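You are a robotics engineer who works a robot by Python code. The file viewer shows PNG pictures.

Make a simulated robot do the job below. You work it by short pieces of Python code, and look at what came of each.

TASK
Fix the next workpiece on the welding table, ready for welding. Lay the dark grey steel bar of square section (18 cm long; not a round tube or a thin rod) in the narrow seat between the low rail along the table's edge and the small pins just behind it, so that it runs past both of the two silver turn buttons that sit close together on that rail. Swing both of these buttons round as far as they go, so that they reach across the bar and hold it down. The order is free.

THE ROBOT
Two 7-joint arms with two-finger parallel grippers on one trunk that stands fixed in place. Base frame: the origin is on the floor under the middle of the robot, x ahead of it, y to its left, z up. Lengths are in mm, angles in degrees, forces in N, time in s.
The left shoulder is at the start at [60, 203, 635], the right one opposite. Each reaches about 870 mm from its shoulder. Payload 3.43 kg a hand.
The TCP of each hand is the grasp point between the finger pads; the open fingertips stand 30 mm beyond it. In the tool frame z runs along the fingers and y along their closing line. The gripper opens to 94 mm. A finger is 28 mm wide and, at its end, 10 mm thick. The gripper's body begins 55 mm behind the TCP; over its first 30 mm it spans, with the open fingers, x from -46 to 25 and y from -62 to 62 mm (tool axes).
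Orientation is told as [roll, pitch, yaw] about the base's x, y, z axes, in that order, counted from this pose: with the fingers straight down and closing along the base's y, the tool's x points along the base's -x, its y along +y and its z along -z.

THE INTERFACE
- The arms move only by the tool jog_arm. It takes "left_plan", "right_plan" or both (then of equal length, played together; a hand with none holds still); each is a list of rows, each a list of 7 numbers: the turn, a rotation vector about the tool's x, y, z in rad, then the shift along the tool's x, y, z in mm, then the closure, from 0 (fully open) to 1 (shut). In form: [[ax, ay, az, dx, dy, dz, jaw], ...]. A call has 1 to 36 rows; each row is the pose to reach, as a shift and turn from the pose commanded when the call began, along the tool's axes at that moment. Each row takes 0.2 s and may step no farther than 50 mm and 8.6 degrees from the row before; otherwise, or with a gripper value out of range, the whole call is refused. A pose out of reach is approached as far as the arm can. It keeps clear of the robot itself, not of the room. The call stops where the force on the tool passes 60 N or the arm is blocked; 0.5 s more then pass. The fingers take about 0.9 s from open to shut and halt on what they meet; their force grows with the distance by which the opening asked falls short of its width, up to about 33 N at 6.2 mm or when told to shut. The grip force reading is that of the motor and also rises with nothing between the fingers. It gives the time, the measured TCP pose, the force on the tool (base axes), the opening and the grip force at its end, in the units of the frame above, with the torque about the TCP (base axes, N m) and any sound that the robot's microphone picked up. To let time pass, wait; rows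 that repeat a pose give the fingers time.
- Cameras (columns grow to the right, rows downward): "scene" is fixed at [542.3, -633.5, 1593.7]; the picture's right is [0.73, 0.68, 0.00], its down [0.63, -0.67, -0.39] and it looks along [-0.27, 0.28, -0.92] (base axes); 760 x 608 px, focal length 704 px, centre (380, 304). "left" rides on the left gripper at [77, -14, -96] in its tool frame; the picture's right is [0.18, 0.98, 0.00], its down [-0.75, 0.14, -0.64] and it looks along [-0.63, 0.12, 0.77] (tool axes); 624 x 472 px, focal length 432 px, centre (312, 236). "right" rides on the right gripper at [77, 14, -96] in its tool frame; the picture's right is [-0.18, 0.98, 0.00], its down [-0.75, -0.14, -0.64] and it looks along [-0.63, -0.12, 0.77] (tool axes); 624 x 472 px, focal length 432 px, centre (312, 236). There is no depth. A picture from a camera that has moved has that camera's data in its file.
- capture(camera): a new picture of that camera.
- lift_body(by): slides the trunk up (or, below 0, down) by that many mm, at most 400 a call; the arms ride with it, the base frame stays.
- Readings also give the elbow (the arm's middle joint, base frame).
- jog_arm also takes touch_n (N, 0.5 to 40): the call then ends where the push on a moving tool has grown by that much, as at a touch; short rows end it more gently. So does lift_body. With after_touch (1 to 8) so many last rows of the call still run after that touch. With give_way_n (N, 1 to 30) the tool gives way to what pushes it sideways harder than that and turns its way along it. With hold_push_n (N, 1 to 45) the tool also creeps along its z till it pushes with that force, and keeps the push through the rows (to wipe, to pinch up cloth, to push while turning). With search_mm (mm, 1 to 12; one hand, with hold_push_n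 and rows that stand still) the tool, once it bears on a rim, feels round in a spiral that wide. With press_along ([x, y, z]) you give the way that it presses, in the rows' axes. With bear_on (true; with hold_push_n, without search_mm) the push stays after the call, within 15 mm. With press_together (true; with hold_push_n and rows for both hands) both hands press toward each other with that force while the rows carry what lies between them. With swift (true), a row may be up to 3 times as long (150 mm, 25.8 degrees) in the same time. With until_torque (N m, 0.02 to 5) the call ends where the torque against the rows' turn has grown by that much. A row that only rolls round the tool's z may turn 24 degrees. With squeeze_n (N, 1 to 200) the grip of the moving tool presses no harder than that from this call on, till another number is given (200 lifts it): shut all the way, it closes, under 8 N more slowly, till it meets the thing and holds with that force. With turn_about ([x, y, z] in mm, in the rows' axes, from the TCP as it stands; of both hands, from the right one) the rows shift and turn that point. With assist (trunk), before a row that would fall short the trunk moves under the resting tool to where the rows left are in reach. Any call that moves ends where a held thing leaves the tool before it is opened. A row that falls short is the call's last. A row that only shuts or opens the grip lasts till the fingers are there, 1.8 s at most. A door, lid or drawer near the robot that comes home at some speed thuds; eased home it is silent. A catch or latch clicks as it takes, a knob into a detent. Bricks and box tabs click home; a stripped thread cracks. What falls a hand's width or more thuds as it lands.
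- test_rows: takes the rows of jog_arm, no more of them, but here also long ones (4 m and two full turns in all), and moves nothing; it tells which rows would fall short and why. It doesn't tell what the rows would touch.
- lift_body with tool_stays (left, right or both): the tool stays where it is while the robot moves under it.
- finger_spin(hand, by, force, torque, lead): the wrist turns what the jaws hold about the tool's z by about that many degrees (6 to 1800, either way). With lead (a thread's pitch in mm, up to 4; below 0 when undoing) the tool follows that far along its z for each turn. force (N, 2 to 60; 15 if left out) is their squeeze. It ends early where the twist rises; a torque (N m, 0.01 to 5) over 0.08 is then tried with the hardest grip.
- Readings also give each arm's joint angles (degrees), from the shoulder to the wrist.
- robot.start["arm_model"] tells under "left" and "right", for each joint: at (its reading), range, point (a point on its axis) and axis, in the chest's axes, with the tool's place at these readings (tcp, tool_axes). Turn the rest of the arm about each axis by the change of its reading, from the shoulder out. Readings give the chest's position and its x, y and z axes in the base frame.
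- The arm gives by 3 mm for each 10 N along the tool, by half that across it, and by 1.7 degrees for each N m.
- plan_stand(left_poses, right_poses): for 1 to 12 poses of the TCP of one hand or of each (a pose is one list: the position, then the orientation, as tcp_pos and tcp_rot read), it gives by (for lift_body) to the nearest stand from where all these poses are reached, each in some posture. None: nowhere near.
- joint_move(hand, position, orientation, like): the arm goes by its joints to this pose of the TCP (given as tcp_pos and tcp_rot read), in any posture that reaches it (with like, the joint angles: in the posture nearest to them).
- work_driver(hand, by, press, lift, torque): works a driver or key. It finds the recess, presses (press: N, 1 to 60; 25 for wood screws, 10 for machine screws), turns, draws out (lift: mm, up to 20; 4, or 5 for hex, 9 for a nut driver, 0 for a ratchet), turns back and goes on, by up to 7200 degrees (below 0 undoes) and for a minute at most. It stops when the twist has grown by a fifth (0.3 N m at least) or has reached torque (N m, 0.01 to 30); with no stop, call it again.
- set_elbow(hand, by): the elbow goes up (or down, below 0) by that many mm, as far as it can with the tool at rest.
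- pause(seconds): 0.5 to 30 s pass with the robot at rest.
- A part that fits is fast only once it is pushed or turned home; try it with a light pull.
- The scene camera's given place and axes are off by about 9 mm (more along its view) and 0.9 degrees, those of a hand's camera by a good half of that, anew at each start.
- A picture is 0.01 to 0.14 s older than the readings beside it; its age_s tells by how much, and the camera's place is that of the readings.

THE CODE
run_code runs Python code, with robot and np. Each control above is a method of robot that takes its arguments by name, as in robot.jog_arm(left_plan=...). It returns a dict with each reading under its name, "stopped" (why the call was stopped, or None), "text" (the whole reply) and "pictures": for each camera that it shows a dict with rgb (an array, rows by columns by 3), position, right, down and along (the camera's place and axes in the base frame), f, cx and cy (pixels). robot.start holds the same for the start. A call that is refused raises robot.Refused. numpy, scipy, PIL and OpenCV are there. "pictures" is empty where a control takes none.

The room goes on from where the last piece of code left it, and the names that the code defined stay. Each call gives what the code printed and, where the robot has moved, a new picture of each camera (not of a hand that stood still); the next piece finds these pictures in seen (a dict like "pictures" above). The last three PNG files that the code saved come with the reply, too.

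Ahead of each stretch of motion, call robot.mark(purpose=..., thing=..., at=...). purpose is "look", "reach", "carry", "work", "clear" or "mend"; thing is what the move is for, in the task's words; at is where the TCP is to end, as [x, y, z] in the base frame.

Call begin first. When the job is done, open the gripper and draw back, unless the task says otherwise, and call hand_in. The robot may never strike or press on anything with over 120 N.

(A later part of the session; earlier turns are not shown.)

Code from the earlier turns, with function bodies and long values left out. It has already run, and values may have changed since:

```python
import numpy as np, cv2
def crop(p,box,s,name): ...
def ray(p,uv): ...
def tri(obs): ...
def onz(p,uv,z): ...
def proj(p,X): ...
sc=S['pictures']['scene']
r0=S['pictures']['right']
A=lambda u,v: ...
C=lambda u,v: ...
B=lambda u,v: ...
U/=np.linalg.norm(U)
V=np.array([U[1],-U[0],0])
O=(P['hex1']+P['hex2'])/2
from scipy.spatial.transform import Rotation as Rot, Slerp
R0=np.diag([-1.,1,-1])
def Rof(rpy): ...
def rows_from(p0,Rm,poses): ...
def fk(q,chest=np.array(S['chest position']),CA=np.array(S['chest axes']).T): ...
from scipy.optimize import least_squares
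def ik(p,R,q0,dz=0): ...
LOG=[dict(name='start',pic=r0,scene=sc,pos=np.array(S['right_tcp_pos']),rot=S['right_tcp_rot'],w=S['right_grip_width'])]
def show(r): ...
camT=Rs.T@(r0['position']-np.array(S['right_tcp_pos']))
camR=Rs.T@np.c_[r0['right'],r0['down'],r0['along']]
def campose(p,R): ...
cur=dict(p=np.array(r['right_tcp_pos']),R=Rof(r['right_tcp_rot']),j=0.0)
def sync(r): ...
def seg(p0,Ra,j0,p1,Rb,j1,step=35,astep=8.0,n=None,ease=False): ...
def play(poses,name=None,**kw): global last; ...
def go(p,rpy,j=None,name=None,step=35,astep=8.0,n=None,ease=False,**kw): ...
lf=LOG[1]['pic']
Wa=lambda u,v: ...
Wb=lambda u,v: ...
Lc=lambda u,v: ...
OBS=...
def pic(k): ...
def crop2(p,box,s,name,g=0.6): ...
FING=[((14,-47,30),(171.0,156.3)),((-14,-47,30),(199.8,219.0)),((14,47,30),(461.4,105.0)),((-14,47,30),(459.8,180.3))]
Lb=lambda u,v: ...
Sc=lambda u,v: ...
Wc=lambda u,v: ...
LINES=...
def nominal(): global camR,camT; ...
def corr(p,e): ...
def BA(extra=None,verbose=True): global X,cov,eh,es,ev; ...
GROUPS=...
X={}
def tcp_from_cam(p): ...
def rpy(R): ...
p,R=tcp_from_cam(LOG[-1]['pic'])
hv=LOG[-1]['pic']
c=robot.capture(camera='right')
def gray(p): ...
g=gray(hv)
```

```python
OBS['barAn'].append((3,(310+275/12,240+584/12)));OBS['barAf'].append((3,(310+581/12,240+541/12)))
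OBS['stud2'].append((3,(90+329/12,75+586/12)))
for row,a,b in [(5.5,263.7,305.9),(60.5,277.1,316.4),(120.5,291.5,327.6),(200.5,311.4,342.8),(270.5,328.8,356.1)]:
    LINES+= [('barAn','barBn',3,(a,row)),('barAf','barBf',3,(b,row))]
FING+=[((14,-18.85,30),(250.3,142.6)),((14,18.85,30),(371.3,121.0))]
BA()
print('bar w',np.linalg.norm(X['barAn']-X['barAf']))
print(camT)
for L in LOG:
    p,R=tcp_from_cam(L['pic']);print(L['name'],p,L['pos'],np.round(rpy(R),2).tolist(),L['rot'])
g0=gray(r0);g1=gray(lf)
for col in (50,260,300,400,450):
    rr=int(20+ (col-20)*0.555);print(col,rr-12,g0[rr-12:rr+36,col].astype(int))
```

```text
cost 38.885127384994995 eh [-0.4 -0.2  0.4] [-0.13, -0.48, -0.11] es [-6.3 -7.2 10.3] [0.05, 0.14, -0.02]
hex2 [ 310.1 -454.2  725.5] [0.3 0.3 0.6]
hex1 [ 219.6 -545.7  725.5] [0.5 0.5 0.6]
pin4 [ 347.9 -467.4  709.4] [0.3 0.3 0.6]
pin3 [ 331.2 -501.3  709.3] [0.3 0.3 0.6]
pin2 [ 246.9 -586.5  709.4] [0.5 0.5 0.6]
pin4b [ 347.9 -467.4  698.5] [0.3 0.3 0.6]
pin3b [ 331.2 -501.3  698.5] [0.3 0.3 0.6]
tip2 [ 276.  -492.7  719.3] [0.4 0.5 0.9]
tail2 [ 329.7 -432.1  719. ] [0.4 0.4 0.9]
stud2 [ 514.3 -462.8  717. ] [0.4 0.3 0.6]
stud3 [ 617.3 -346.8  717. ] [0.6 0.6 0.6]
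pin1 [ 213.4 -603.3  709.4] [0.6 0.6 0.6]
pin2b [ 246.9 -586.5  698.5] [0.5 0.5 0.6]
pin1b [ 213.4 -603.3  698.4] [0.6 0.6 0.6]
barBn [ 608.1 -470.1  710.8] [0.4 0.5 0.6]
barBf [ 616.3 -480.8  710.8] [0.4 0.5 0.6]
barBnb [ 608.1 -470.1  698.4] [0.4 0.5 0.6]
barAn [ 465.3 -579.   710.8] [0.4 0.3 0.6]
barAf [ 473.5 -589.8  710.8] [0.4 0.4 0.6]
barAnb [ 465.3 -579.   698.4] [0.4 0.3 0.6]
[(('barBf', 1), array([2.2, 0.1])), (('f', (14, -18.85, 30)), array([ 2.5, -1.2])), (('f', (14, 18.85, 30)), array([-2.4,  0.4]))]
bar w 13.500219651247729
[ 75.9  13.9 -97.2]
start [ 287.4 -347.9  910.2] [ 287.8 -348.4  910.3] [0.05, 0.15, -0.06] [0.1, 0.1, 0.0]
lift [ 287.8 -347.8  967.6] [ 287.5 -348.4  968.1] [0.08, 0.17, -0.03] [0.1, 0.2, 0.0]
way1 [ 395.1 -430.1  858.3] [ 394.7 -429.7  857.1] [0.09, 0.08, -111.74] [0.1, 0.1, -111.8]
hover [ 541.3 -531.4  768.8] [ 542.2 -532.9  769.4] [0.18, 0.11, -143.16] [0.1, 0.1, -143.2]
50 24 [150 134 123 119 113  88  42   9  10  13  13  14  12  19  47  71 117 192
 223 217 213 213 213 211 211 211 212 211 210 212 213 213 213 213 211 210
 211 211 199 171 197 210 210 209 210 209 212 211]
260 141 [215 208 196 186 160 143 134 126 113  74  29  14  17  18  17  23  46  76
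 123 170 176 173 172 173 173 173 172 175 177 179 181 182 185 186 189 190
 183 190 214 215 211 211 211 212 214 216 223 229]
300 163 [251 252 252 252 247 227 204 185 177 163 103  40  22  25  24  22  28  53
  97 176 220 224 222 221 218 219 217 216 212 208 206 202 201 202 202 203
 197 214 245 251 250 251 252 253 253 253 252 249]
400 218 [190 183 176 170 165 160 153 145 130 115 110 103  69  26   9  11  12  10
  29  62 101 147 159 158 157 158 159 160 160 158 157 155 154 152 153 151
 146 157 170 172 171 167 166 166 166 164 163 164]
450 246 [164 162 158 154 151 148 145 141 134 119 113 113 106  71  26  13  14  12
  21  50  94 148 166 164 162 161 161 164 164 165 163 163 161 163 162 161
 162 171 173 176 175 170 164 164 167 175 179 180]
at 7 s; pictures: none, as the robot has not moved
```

```python
FING0=list(FING);FING=[]
OBS['fing']=[];X['fing']=np.array([14,1.,0])
import inspect
def BA(extra=None,verbose=True):
    global X,eh,es,ev,cov,CAMS
    nominal()
    names=list(OBS)+[n for l in LINES for n in l[:2] if n not in OBS];names=list(dict.fromkeys(names))
    x0=[X[n] if n in X else onz(pic(OBS[n][0][0]),OBS[n][0][1],710) for n in names]
    nv=len(LOG)
    def unpack(z):
        return z[:6],z[6:12],z[12:12+6*nv].reshape(nv,6),dict(zip(names,z[12+6*nv:].reshape(-1,3)))
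    def mk(eh,es,ev):
        cams={'s':corr(sc,es)}
        for i in range(nv): cams[i]=corr(corr(LOG[i]['pic'],ev[i]),eh)
        cams['t']=corr(campose([0,0,0],np.eye(3)),eh)
        return cams
    def f(z,lab=False):
        eh,es,ev,X=unpack(z);res=[];cams=mk(eh,es,ev)
        def add(l,v): res.append((l,np.atleast_1d(v)))
        add('ph',eh/np.array([3,3,5,.35,.35,.35]));add('ps',es/np.array([6,6,12,.6,.6,.6]));add('pv',(ev/np.array([.4,.4,.4,.04,.04,.04])).ravel())
        for n,o in OBS.items():
            for k,uv in o: add((n,k),(proj(cams[k],X[n])-uv)/(0.8 if n[:2] in('ti','ta') or (n,k)==('barBf',1) else 0.35))
        for a,b,k,uv in LINES:
            o,d=ray(cams[k],uv);nn=np.cross(X[a]-o,X[b]-o);add((a,b,k),(d@nn)/np.linalg.norm(nn)*cams[k]['f']/0.5)
        F=X['fing'];add('fp',(F-[14,.8,0])/[.5,1,.3])
        for x,uv in FING0: add(('f',x),(proj(cams['t'],[np.sign(x[0])*F[0],x[1]+np.sign(x[1])*F[1],30+F[2]])-uv)/0.5)
        add('len',[(np.linalg.norm(X['barAn']-X['barBn'])-179.7)/.4,(np.linalg.norm(X['barAf']-X['barBf'])-179.7)/.4])
        add('par',(X['barAn']-X['barAf']-X['barBn']+X['barBf'])/.1)
        for g in GROUPS:
            for n in g[1:]: add(('z',n),(X[n][2]-X[g[0]][2])/.1)
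        for n in names:
            if n.endswith('b') and n[:-1] in X: add(('v',n),(X[n]-X[n[:-1]])[:2]/.05)
        if extra:
            for l,v in extra(X): add(l,v)
        return res if lab else np.concatenate([v for l,v in res])
    s=least_squares(f,np.r_[np.zeros(12+6*nv),np.ravel(x0)])
    eh,es,ev,X=unpack(s.x);cov=np.linalg.pinv(s.jac.T@s.jac);sd=unpack(np.sqrt(np.diag(cov)));CAMS=mk(eh,es,ev)
    print('cost',s.cost,'eh',eh[:3],np.round(eh[3:],2).tolist(),'es',es[:3],np.round(es[3:],2).tolist());print('ev',ev[:,:3].ravel())
    if verbose:
        for n in names: print(n,X[n],sd[3][n])
    print([(l,v) for l,v in f(s.x,True) if np.abs(v).max()>2])
# rail lines: inner top (ri), outer top (ro), outer bottom (rob)
X.update(ri1=np.array([200.,-605,709]),ri2=np.array([400.,-404,709]),ro1=np.array([189.,-594,709]),ro2=np.array([389.,-393,709]));X['ro1b']=X['ro1']-[0,0,10];X['ro2b']=X['ro2']-[0,0,10]
for col,r_,b,t,i in [(50,24,5.9,16.2,39.5),(260,141,9.6,18.0,37.0),(300,163,10.5,18.7,37.0),(400,218,12.6,20.2,36.7),(450,246,13.6,20.3,36.5)]:
    LINES+=[('ro1b','ro2b',0,(col+.5,r_+b)),('ro1','ro2',0,(col+.5,r_+t)),('ri1','ri2',0,(col+.5,r_+i))]
LINES+=[('ri1','ri2',2,Wa(714,0)),('ri1','ri2',2,Wa(521,1120)),('ri1','ri2',2,Wb(490,615)),('ri1','ri2',2,(297.2,0)),('ro1','ro2',2,Wa(501,0)),('ro1','ro2',2,Wa(359,1120)),('ro1','ro2',2,Wb(345,635)),('ro1','ro2',2,(266.3,0)),
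 ('ri1','ri2','s',A(0,326)),('ri1','ri2','s',A(1200,285)),('ro1','ro2','s',A(0,263)),('ro1','ro2','s',A(1200,223))]
GROUPS[4]+=['ro1b','ro2b'];GROUPS.append(['ri1','ri2','ro1','ro2'])
def ex(X):
    return [('g',np.array([X['ri1'][0]-200,X['ri2'][0]-400,X['ro1'][0]-189,X['ro2'][0]-389])),('rp',(X['ri1']-X['ro1']-X['ri2']+X['ro2'])/.1)]
BA(ex)
print('bar w',np.linalg.norm(X['barAn']-X['barAf']))
def frame():
    global U,V,O
    U=X['ri2']-X['ri1'];U[2]=0;U/=np.linalg.norm(U);V=np.array([U[1],-U[0],0]);m=(X['pin1']+X['pin4'])/2;O=X['ri1']+U*((m-X['ri1'])@U)
    print('rail angle',np.degrees(np.arctan2(U[1],U[0])),'O',O)
    for n in ('pin1','pin2','pin3','pin4','hex1','hex2','tip2','tail2','ro1'): print(n,round((X[n]-O)@U,1),round((X[n]-O)@V,1))
frame()
bc=np.mean([X[n] for n in('barAn','barAf','barBn','barBf')],0);d=X['barBn']-X['barAn'];print(bc,np.degrees(np.arctan2(d[1],d[0])))
```

```text
cost 29.84623234466419 eh [-0.5  0.2 -2.3] [-0.23, -0.44, -0.08] es [-2.8 -4.3  4.5] [0.33, -0.07, -0.02]
ev [ 0.1  0.4  0.   0.1 -0.1 -0.1 -0.4 -0.2 -0.1  0.5  0.1  0.3]
hex2 [ 309.8 -453.9  727.3] [0.3 0.3 0.7]
hex1 [ 218.8 -545.8  727.3] [0.6 0.5 0.7]
pin4 [ 347.7 -467.1  711.2] [0.3 0.3 0.7]
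pin3 [ 331.  -501.2  711.1] [0.3 0.3 0.7]
pin2 [ 246.2 -586.9  711.1] [0.5 0.5 0.7]
pin4b [ 347.7 -467.1  700.2] [0.3 0.3 0.7]
pin3b [ 331.  -501.2  700.2] [0.3 0.3 0.7]
tip2 [ 275.6 -492.5  721.2] [0.4 0.6 1. ]
tail2 [ 329.4 -431.8  720.8] [0.4 0.4 1. ]
stud2 [ 515.  -462.5  718.8] [0.4 0.4 0.7]
stud3 [ 618.1 -346.2  718.8] [0.6 0.6 0.7]
pin1 [ 212.5 -603.8  711.1] [0.6 0.6 0.7]
pin2b [ 246.2 -586.9  700.2] [0.5 0.5 0.7]
pin1b [ 212.5 -603.8  700.2] [0.6 0.6 0.7]
barBn [ 608.8 -470.   712.9] [0.4 0.5 0.7]
barBf [ 617.  -480.7  712.9] [0.5 0.5 0.7]
barBnb [ 608.8 -470.   700.2] [0.4 0.5 0.7]
barAn [ 466.  -578.9  712.9] [0.5 0.4 0.7]
barAf [ 474.3 -589.6  713. ] [0.5 0.4 0.7]
fing [13.9  1.2  0. ] [0.1 0.2 0.3]
barAnb [ 466.  -578.9  700.2] [0.5 0.4 0.7]
ro1b [ 189.  -593.2  700.2] [0.9 1.1 0.7]
ro2b [ 389.  -391.   700.1] [0.9 1.  0.7]
ro1 [ 189.  -593.2  711.2] [0.9 1.1 0.8]
ro2 [ 389.  -391.   711.2] [0.9 1.  0.8]
ri1 [ 200.  -604.4  711.2] [0.9 1.1 0.8]
ri2 [ 400.  -402.2  711.2] [0.9 1.  0.8]
[]
bar w 13.489957226051992
rail angle 45.31873884032599 O [ 274.1 -529.5  711.2]
pin1 -96.1 8.4
pin2 -60.4 20.5
pin3 60.1 20.6
pin4 96.1 8.5
hex1 -50.5 -27.9
hex2 78.8 -27.8
tip2 27.3 -25.0
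tail2 108.4 -29.4
ro1 -105.1 -15.7
[ 541.5 -529.8  712.9] 37.354152945932086
at 7 s; pictures: none, as the robot has not moved
```

```python
def toolpose(k):
    c=CAMS[k];t=CAMS['t'];R=np.c_[c['right'],c['down'],c['along']]@np.c_[t['right'],t['down'],t['along']].T
    R=Rot.from_matrix(R).as_matrix()
    return c['position']-R@t['position'],R
p,R=toolpose(3);print(p,np.round(rpy(R),2).tolist())
cur['p'],cur['R']=p,R
G=np.array([bc[0],bc[1],737.0]);RG=Rof([0,0,37.35-180])
poses=seg(p,R,0.6,G,RG,0.66,n=5,ease=True)
r=play(poses,name='pregrasp')
print(tcp_from_cam(LOG[-1]['pic'])[0])
cp=corr(LOG[-1]['pic'],eh)
print({n:proj(cp,X[n]) for n in('barAn','barAf','stud2')})
crop2(LOG[-1]['pic'],(200,0,460,280),4,'a.png',0.8)
```

```text
[ 541.3 -532.1  768.7] [0.19, 0.1, -143.15]
{'stopped': None, 'time_s': 8.5, 'right_tcp_pos': [540.5, -530.9, 738.2], 'right_tcp_rot': [-0.2, 0.1, -142.7], 'right_contact_force': [1.7, -0.2, 0.3], 'right_wrist_torque': [-0.02, -0.04, 0.0], 'right_grip_width': 31.7, 'right_gripper_force': 0.1, 'right_joint angles': [32.3, 33.9, 16.2, 48.1, -27.9, 91.6, 120.8], 'right_elbow': [249.3, -397.0, 904.2], "right joints allow a turn about the tool's z of": [50.0, -300.0], 'chest position': [1.2, -1.2, 691.1]}
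[ 540.  -531.9  737.9]
{'barAn': array([335.8, 335.2]), 'barAf': array([364.6, 331.9]), 'stud2': array([ 85., 162.])}
at 9 s; pictures: scene, right, a.png
```

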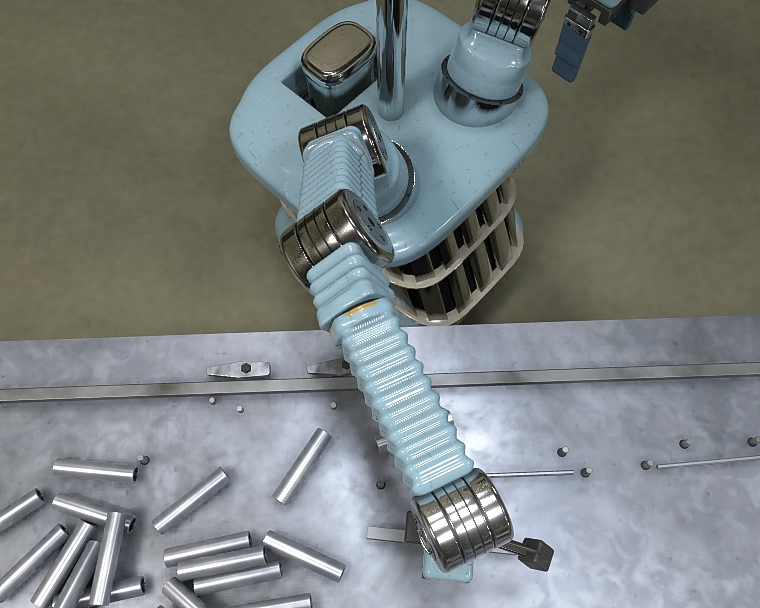

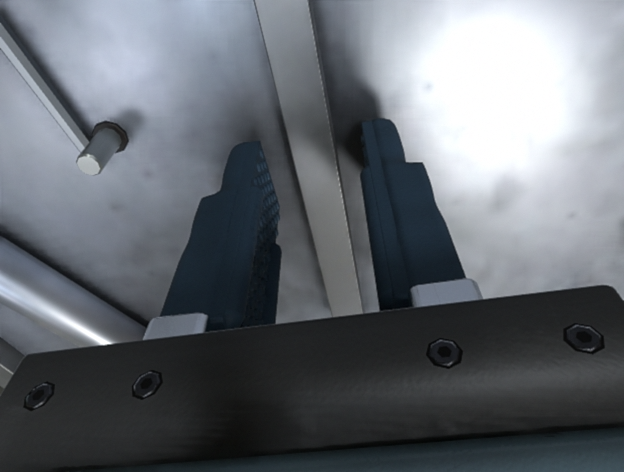

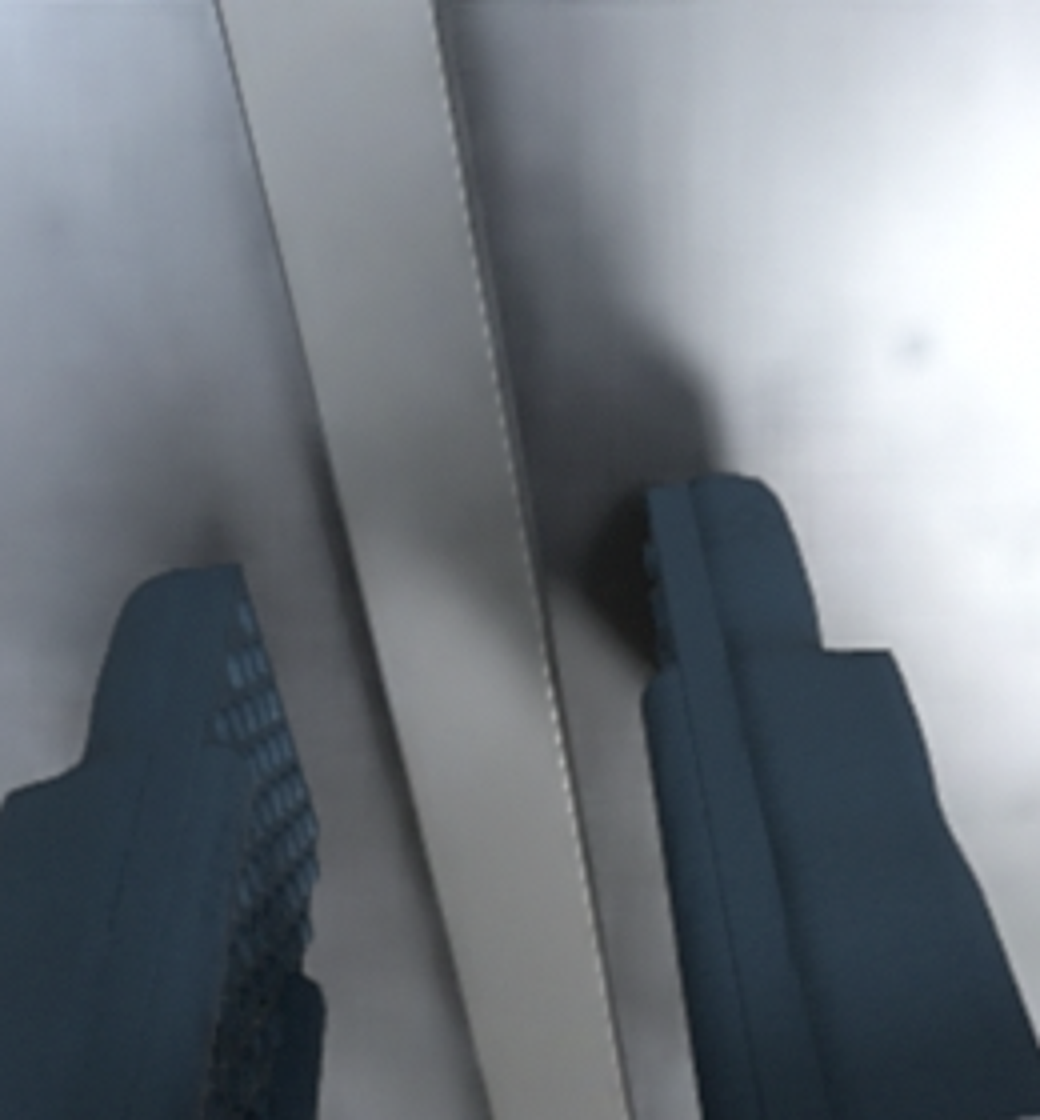

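```python
pg=LOG[-1]['pic'];g=gray(pg)
def edge(g,row,c0,sign,w=4):
    s=g[row,int(c0)-w:int(c0)+w+2];d=sign*np.diff(s);i=int(np.argmax(d[1:-1]))+1
    dd=np.clip(d[i-1:i+2],0,None);return int(c0)-w+i+1+(dd[2]-dd[0])/dd.sum()
def fitedge(g,pa,pb,sign,w=4):
    rows=np.arange(int(pa[1]),int(pb[1]));cs=np.array([edge(g,r,pa[0]+(r-pa[1])*(pb[0]-pa[0])/(pb[1]-pa[1]),sign,w) for r in rows])
    m=np.ones(len(rows),bool)
    for t in (3,1.5,0.8,0.6):
        k=np.polyfit(rows[m]+.5,cs[m],1);m=np.abs(np.polyval(k,rows+.5)-cs)<t
    return k,m.mean()
kl,ql=fitedge(g,(254.5,1),(324,280),1);kr,qr=fitedge(g,(308.5,1),(357.5,280),-1);print(kl*[100,1],ql,kr*[100,1],qr)
for row in (5,140,275):
    LINES+=[('barAn','barBn',4,(np.polyval(kl,row),row)),('barAf','barBf',4,(np.polyval(kr,row),row))]
crop2(pg,(65,115,145,185),12,'b.png',1)
sub=g[150:178,74:104];m=sub>(sub.max()*0.85);from scipy import ndimage
lab,n=ndimage.label(m);i=lab[14,14];yy,xx=np.nonzero(lab==i);uv=(74+xx.mean()+.5,150+yy.mean()+.5);print(uv,len(xx))
```

```text
[ 24.4 254.8] 1.0 [ 17.7 307.8] 1.0
(np.float64(87.6103896103896), np.float64(162.0)) 154
at 9 s; pictures: b.png
```

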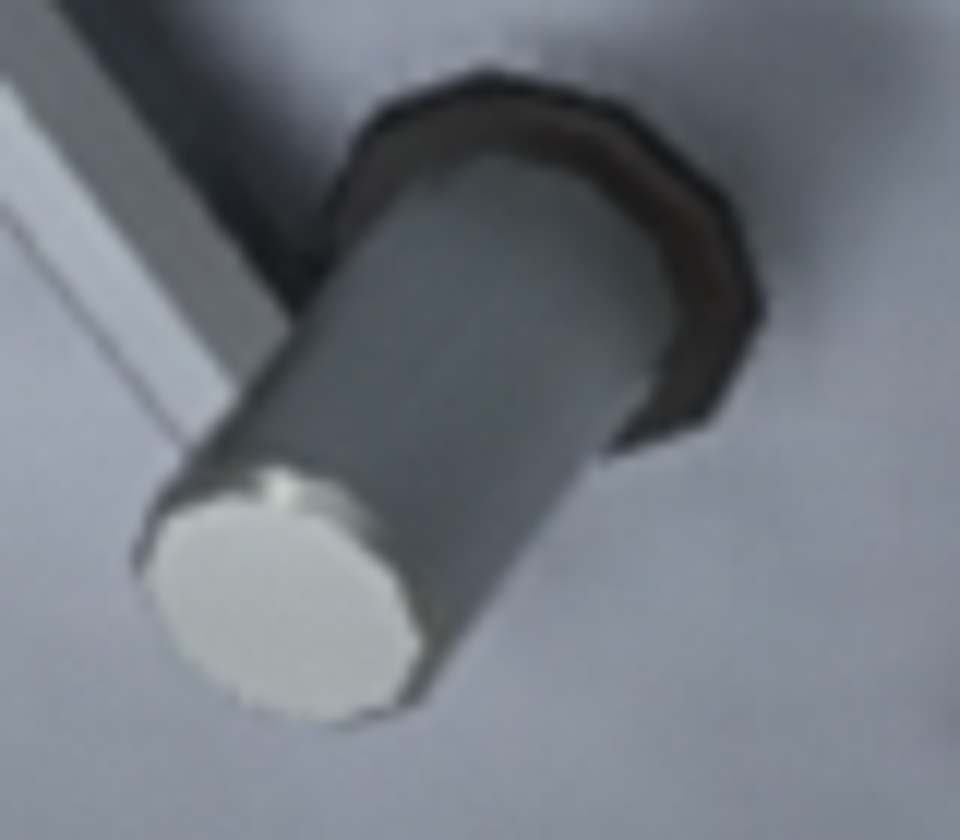

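```python
OBS['stud2'].append((4,(65+283/12,115+607/12)))
FING0+=[((14,-15.85,30),(200+240/4,563/4)),((14,15.85,30),(200+646/4,489/4))]
BA(ex,False);frame()
bc=np.mean([X[n] for n in('barAn','barAf','barBn','barBf')],0);d=X['barBn']-X['barAn'];print(bc,np.degrees(np.arctan2(d[1],d[0])),np.linalg.norm(X['barAn']-X['barAf']),X['pin3b'])
p,R=toolpose(4);print(p,np.round(rpy(R),2).tolist(),'bar in tool',R.T@(bc-p))
```

```text
cost 38.318999771030455 eh [-0.6 -0.1 -2.1] [-0.27, -0.46, -0.03] es [-3.5 -4.5  4.5] [0.31, -0.03, 0.06]
ev [ 0.   0.4  0.   0.1 -0.1 -0.1 -0.2 -0.1 -0.1  0.9  0.5  0.3 -0.7 -0.5
  0. ]
[('pv', array([ 0. ,  1.1,  0. , -0.7,  0.2, -0.5,  0.2, -0.3, -0.3,  0.3,  0.3,
       -0.2, -0.6, -0.2, -0.2,  0.1, -0.8,  0.5,  2.4,  1.1,  0.7, -0.4,
        0.5,  0.2, -1.8, -1.4,  0. ,  0.4, -0.1, -0.3]))]
rail angle 45.2478873934821 O [ 273.9 -529.6  711.2]
pin1 -96.2 8.5
pin2 -60.4 20.5
pin3 60.2 20.5
pin4 96.2 8.5
hex1 -50.5 -27.9
hex2 78.8 -27.8
tip2 27.4 -24.9
tail2 108.4 -29.4
ro1 -104.8 -15.7
[ 541.3 -530.2  712.9] 37.23247518138755 13.491912987077894 [ 330.9 -501.3  700.2]
[ 540.2 -530.9  737.5] [-0.16, 0.01, -142.75] bar in tool [ 1.3  0.2 24.6]
at 9 s; pictures: none, as the robot has not moved
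```

```python
cur['p'],cur['R']=p,R
r=play([(p,R,1.0)])
robot.mark(purpose='carry',thing='dark grey steel bar',at=[279,-536.5,741])
if 9<r['right_grip_width']<15:
    poses=[(p+np.array(d,float),R,1.0) for d in [(0,0,3),(0,0,11),(-1,0,23),(-6,0,34),(-14,0,40)]]
    r=play(poses,name='lifted')
    g=gray(LOG[-1]['pic']);kl,ql=fitedge(g,(254.5,1),(280,105),1);kr,qr=fitedge(g,(308.5,1),(327,105),-1);print(kl*[100,1],ql,kr*[100,1],qr)
    crop2(LOG[-1]['pic'],(200,0,460,330),3,'a.png',0.8)
```

```text
{'stopped': None, 'time_s': 9.3, 'right_tcp_pos': [540.7, -531.0, 738.2], 'right_tcp_rot': [-0.3, 0.1, -142.7], 'right_contact_force': [0.8, 0.1, -0.3], 'right_mean force': [-0.08, -0.01, 0.04], 'right_wrist_torque': [-0.01, -0.01, -0.04], 'right_grip_width': 13.7, 'right_gripper_force': 33.2, 'right_joint angles': [32.3, 34.1, 16.1, 47.9, -27.9, 91.7, 120.8], 'right_elbow': [255.8, -395.8, 904.2], "right joints allow a turn about the tool's z of": [50.0, -300.0], 'chest position': [1.2, -1.2, 691.1]}
{'stopped': None, 'time_s': 10.8, 'right_tcp_pos': [527.2, -532.0, 776.1], 'right_tcp_rot': [-0.3, 0.0, -142.7], 'right_contact_force': [0.0, 0.1, -2.3], 'right_wrist_torque': [0.04, 0.01, 0.03], 'right_grip_width': 13.7, 'right_gripper_force': 33.3, 'right_joint angles': [30.9, 32.3, 15.6, 43.7, -27.6, 97.3, 119.2], 'right_elbow': [246.2, -392.0, 912.2], "right joints allow a turn about the tool's z of": [60.0, -300.0], 'chest position': [1.3, -1.3, 691.0]}
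[ 24.5 253.9] 1.0 [ 18.  306.5] 1.0
at 11 s; pictures: scene, right, a.png
```

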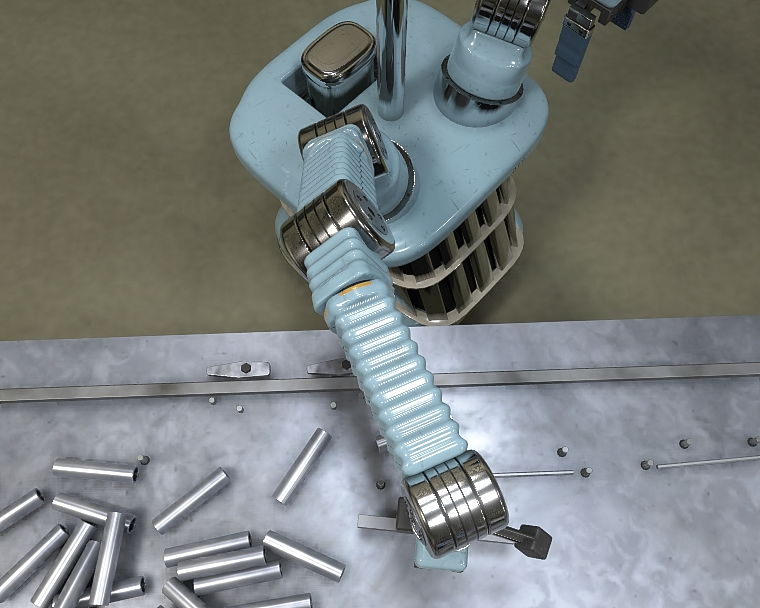

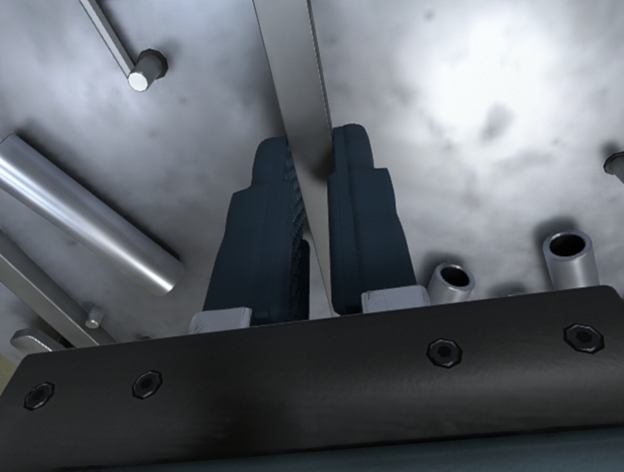

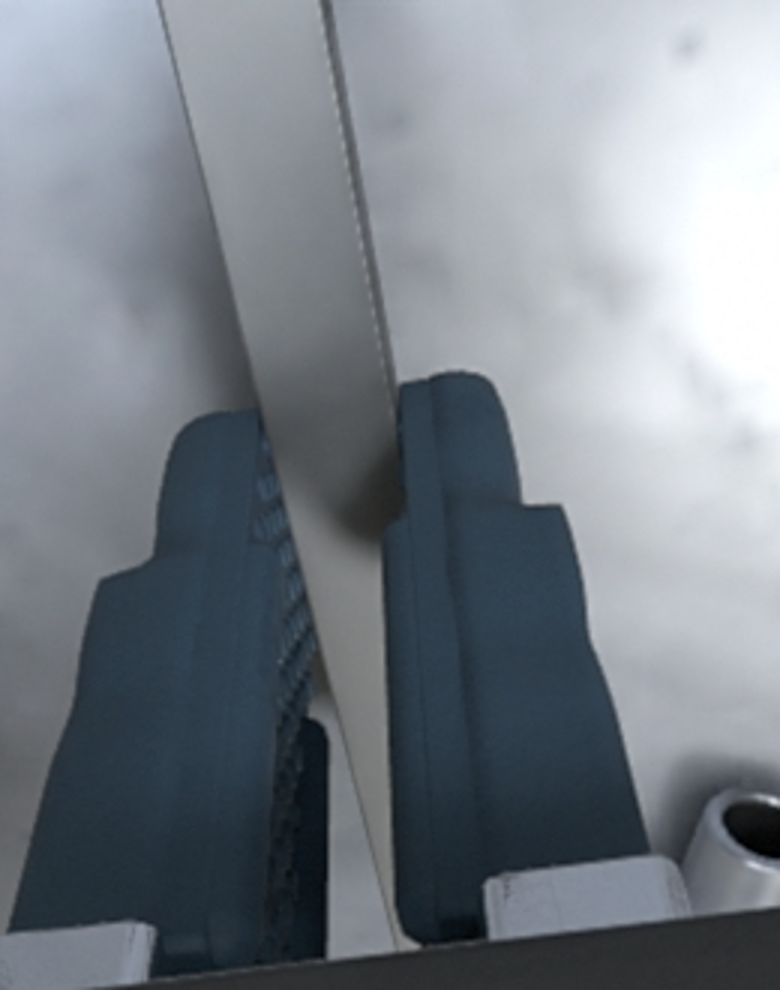

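```python
yawS=np.degrees(np.arctan2(U[1],U[0]))-180;RS=Rof([0,0,yawS])
T=O+V*8.5-U*1.3;T[2]=755.5
a=cur['p'].copy();Ra=cur['R'].copy();rv=Rot.from_matrix(RS@Ra.T).as_rotvec()
ss=[.04,.13,.25,.38,.51,.64,.76,.86,.93,.975,.995,1,1]
zz=[779,781,782,782,782,782,781,779,775,769,762,757,755.5]
poses=[]
for s,z in zip(ss,zz):
    q=a+(T-a)*s;q[2]=z;poses.append((q,Rot.from_rotvec(rv*s).as_matrix()@Ra,1.0))
r=play(poses,name='overseat')
p,R=tcp_from_cam(LOG[-1]['pic']);print(T,yawS,p,np.round(rpy(R),2).tolist())
crop2(LOG[-1]['pic'],(100,0,500,330),3,'a.png',0.8)
crop(LOG[-1]['scene'],(160,320,420,470),5,'b.png')
cp=corr(LOG[-1]['pic'],eh)
print({n:proj(cp,X[n]) for n in('pin1','pin2','pin3','pin4','hex1','hex2','tip2')})
```

```text
{'stopped': None, 'time_s': 13.6, 'right_tcp_pos': [278.8, -538.1, 755.5], 'right_tcp_rot': [0.1, -0.2, -134.8], 'right_contact_force': [0.0, -0.1, -2.7], 'right_wrist_torque': [0.02, -0.02, -0.03], 'right_grip_width': 13.7, 'right_gripper_force': 33.8, 'right_joint angles': [50.2, -7.6, 4.3, 100.1, -14.1, 73.1, 91.4], 'right_elbow': [56.2, -313.6, 1022.0], "right joints allow a turn about the tool's z of": [80.0, -260.0], 'chest position': [0.7, -1.2, 691.0]}
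[ 279.1 -536.5  755.5] -134.7521126065179 [ 278.4 -536.7  756.1] [0.08, -0.15, -134.84]
{'pin1': array([351.4, 309.2]), 'pin2': array([367.4, 255.5]), 'pin3': array([320.3, -58.7]), 'pin4': array([ 239.6, -234.5]), 'hex1': array([254.7, 280.3]), 'hex2': array([103.6, -96.8]), 'tip2': array([198.8,  98.9])}
at 14 s; pictures: scene, right, a.png, b.png
```

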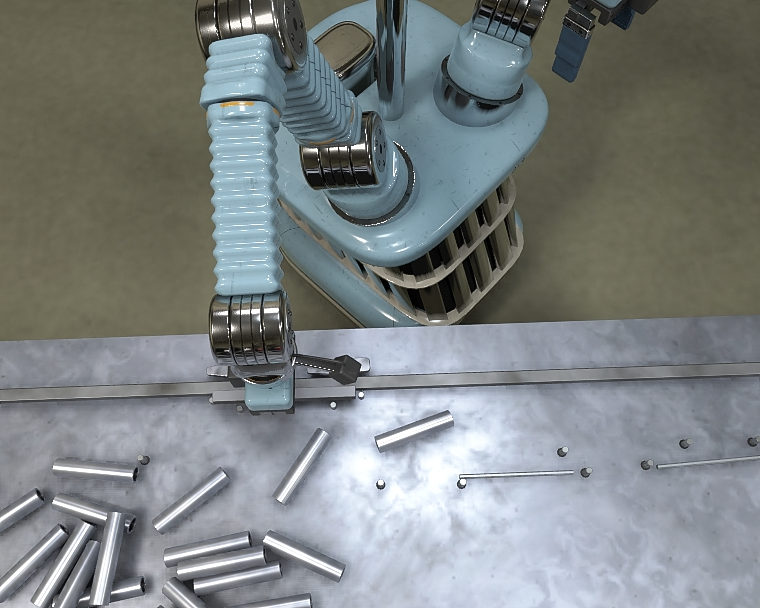

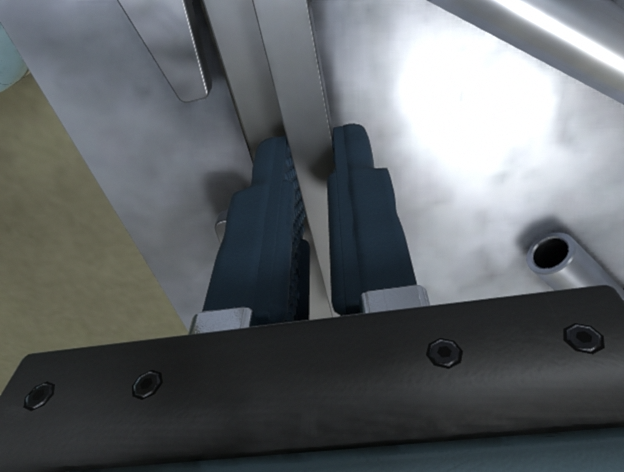

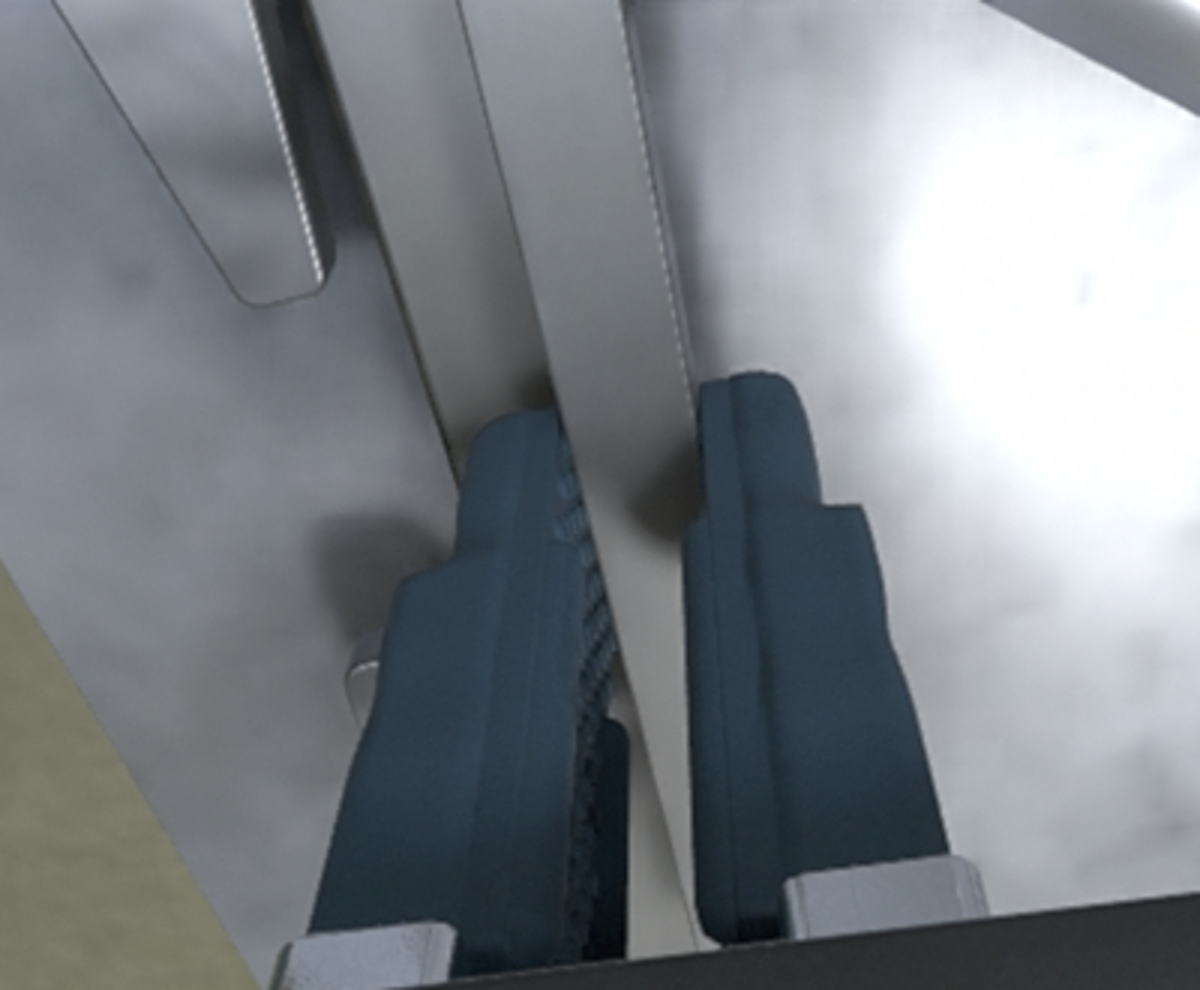

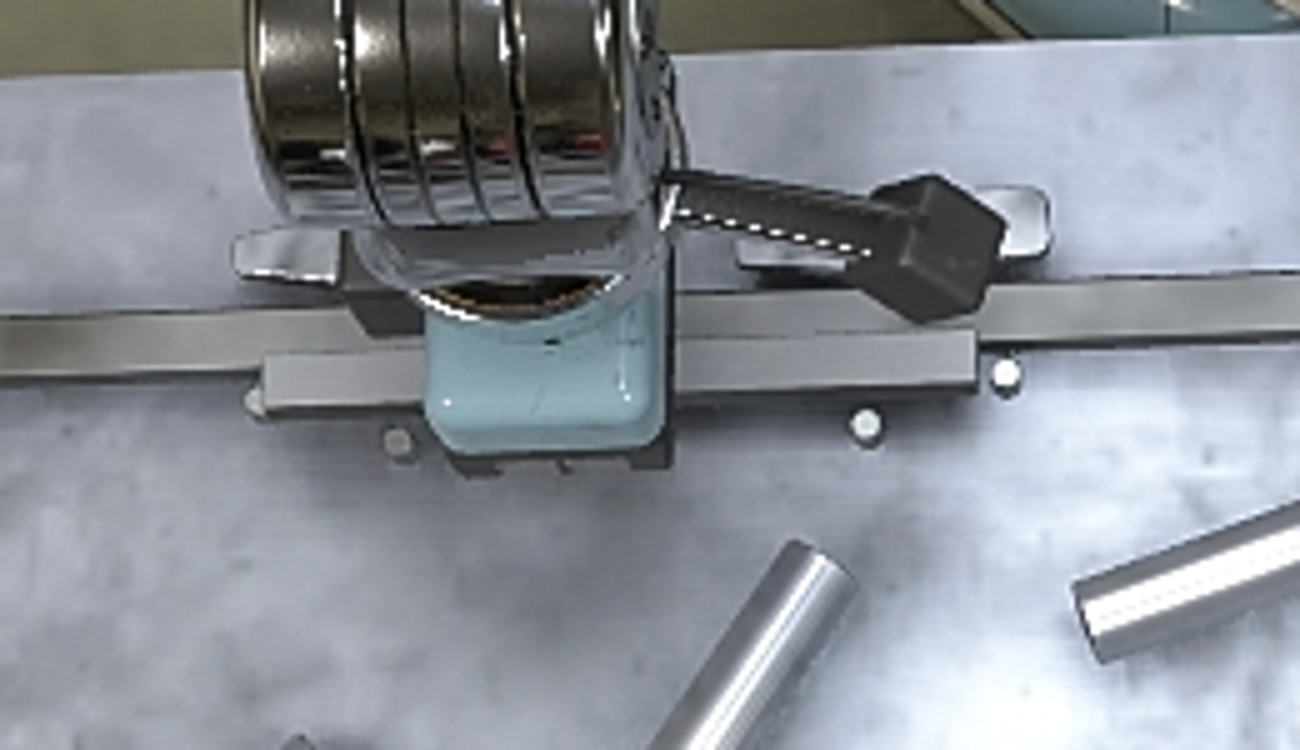

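```python
uvof=lambda x:(round(float((x-O)@U),1),round(float((x-O)@V),1))
Sb=lambda u,v:(160+u/5,320+v/5)
for n,uv in [('A n',Sb(264,353)),('A f',Sb(264,409)),('B n',Sb(975,329)),('B f',Sb(976,381))]:
    print(n,uvof(onz(CAMS['s'],uv,731.5)))
g=gray(LOG[-1]['pic'])
kl,ql=fitedge(g,(254.5,1),(280,105),1);kr,qr=fitedge(g,(307.5,1),(326,105),-1);ko,qo=fitedge(g,(204,1),(250,150),1);print(kl*[100,1],ql,kr*[100,1],qr,ko*[100,1],qo)
for row in (0,75,150): print('rail outer',uvof(onz(cp,(np.polyval(ko,row),row),711.2)))
for row in (0,100): print('bar',uvof(onz(cp,(np.polyval(kl,row),row),731.7)),uvof(onz(cp,(np.polyval(kr,row),row),731.7)))
print('bar far',uvof(onz(cp,(100+697/3,945/3),731.7)),'tip2',uvof(onz(cp,(100+286/3,301/3),721)))
crop2(LOG[-1]['pic'],(285,225,365,325),10,'a.png',0.8)
crop(LOG[-1]['scene'],(195,375,255,420),16,'b.png');crop(LOG[-1]['scene'],(315,372,375,417),16,'c.png')
```

```text
A n (-90.5, 1.9)
A f (-89.7, 16.5)
B n (89.0, 2.4)
B f (88.9, 15.9)
[ 24.9 253.5] 1.0 [ 18.  306.3] 0.9423076923076923 [ 31.2 203.5] 0.9731543624161074
rail outer (52.5, -16.2)
rail outer (29.8, -16.3)
rail outer (1.4, -16.5)
bar (53.4, 1.8) (50.8, 15.0)
bar (26.5, 1.7) (23.9, 15.0)
bar far (-73.9, 1.5) tip2 (27.1, -26.3)
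at 14 s; pictures: a.png, b.png, c.png
```

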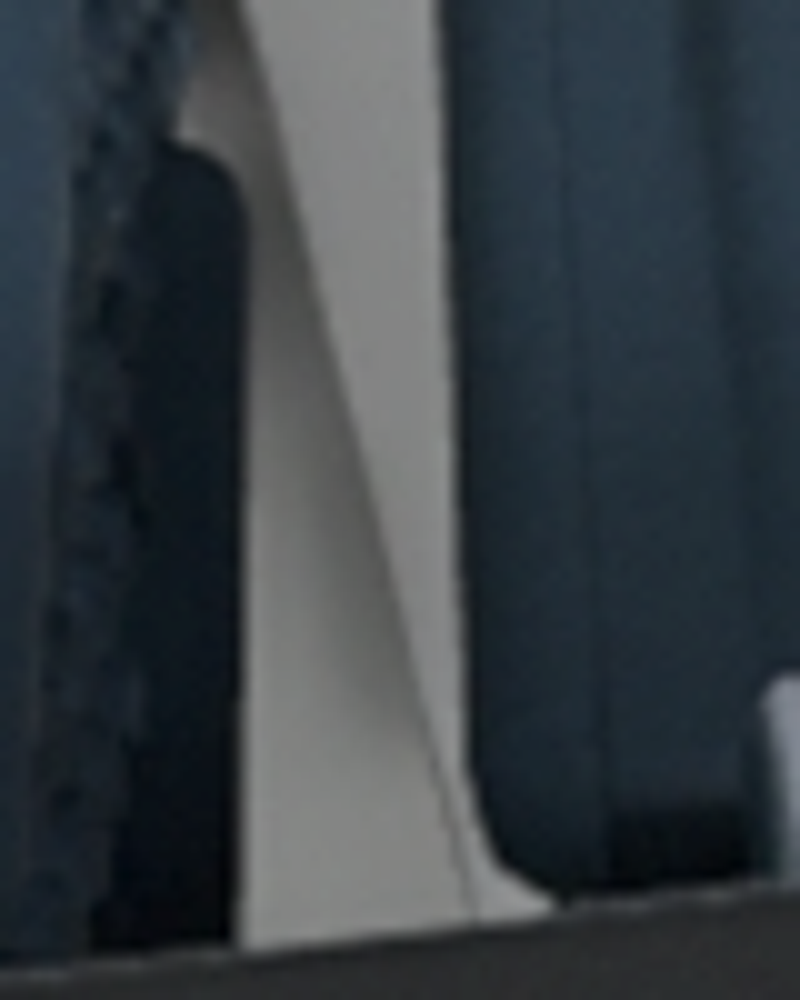

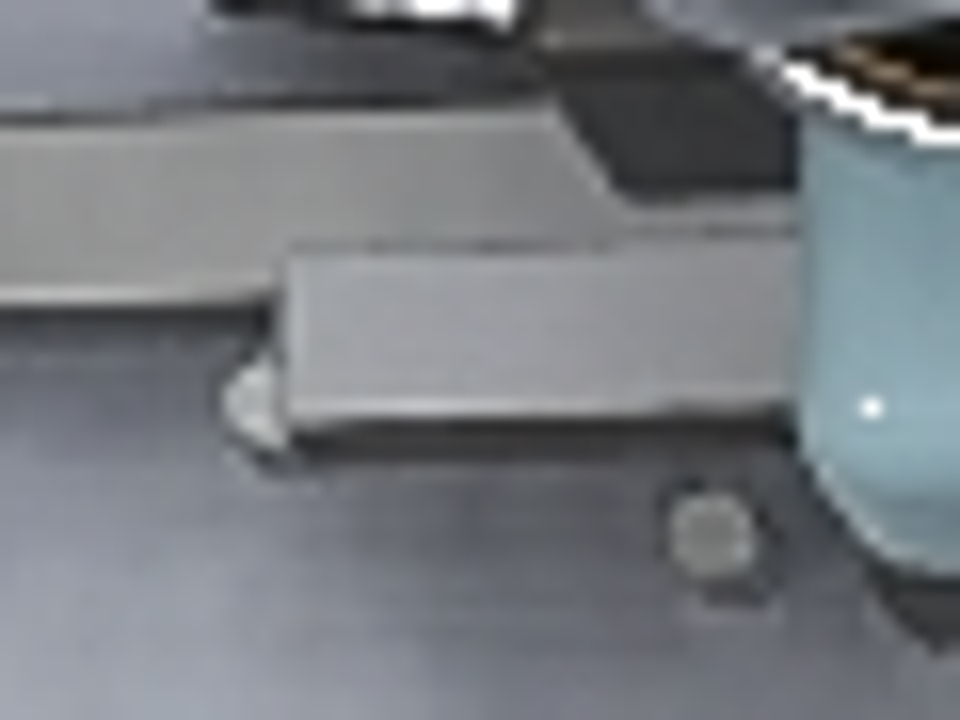

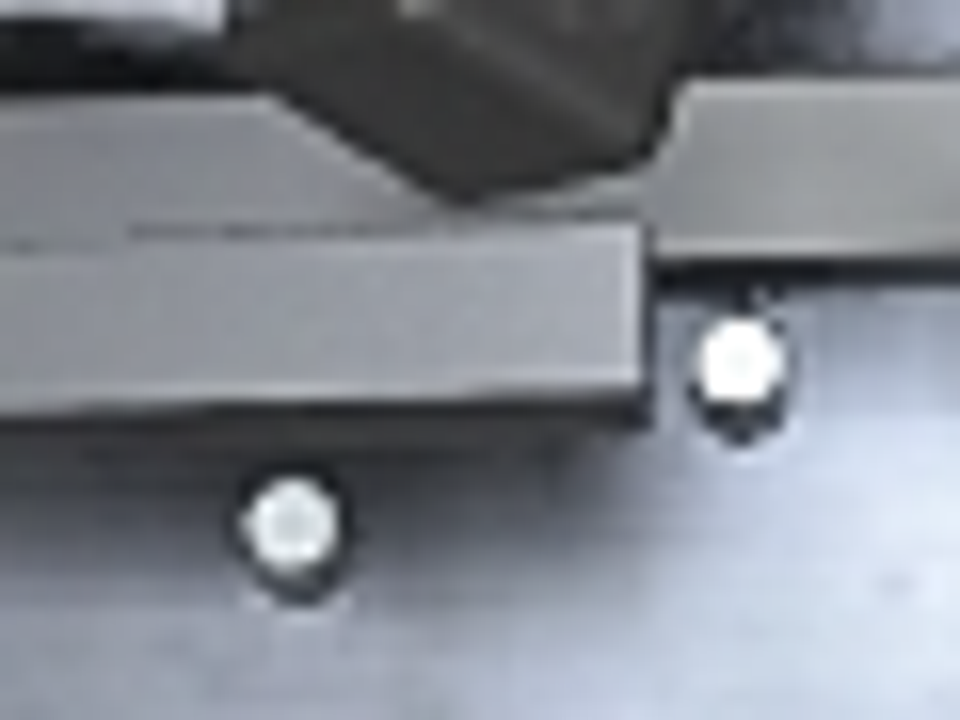

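```python
T2=cur['p']-0.6*V+0.6*U
poses=[]
for z in (752,749.5,747.5,745.5,743.5,742,741.2):
    q=T2.copy();q[2]=z;poses.append((q,RS,1.0))
r=play(poses,name='seated',touch_n=4);print(r['text'][-300:])
p,R=tcp_from_cam(LOG[-1]['pic']);print(p,np.round(rpy(R),2).tolist())
g=gray(LOG[-1]['pic'])
kl,ql=fitedge(g,(254.5,1),(280,105),1);kr,qr=fitedge(g,(307.5,1),(326,105),-1);print(kl*[100,1],ql,kr*[100,1],qr)
crop2(LOG[-1]['pic'],(100,0,500,330),3,'a.png',0.8)
crop(LOG[-1]['scene'],(160,320,420,470),5,'b.png')
```

```text
{'stopped': None, 'time_s': 15.3, 'right_tcp_pos': [280.2, -537.1, 742.1], 'right_tcp_rot': [0.1, -0.2, -134.8], 'right_contact_force': [0.9, -1.1, -0.7], 'right_wrist_torque': [0.05, -0.04, 0.0], 'right_grip_width': 13.7, 'right_gripper_force': 33.0, 'right_joint angles': [50.2, -7.2, 4.0, 102.0, -14.2, 70.7, 91.7], 'right_elbow': [56.2, -317.0, 1019.5], "right joints allow a turn about the tool's z of": [80.0, -260.0], 'chest position': [1.7, -1.7, 692.8]}
[50.2, -7.2, 4.0, 102.0, -14.2, 70.7, 91.7]
right_elbow: [56.2, -317.0, 1019.5]
right joints allow a turn about the tool's z of: [80.0, -260.0]
trunk travel left (down, up): [-248.0, 2.0]
chest position: [1.7, -1.7, 692.8]
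chest axes: [[1.0, 0.0, -0.0014], [0.0, 1.0, 0.0015], [0.0014, -0.0015, 1.0]]
[ 279.9 -536.1  742.2] [0.09, -0.15, -134.89]
[ 25.  252.2] 1.0 [ 18.1 306.3] 0.9519230769230769
at 15 s; pictures: scene, right, a.png, b.png
```

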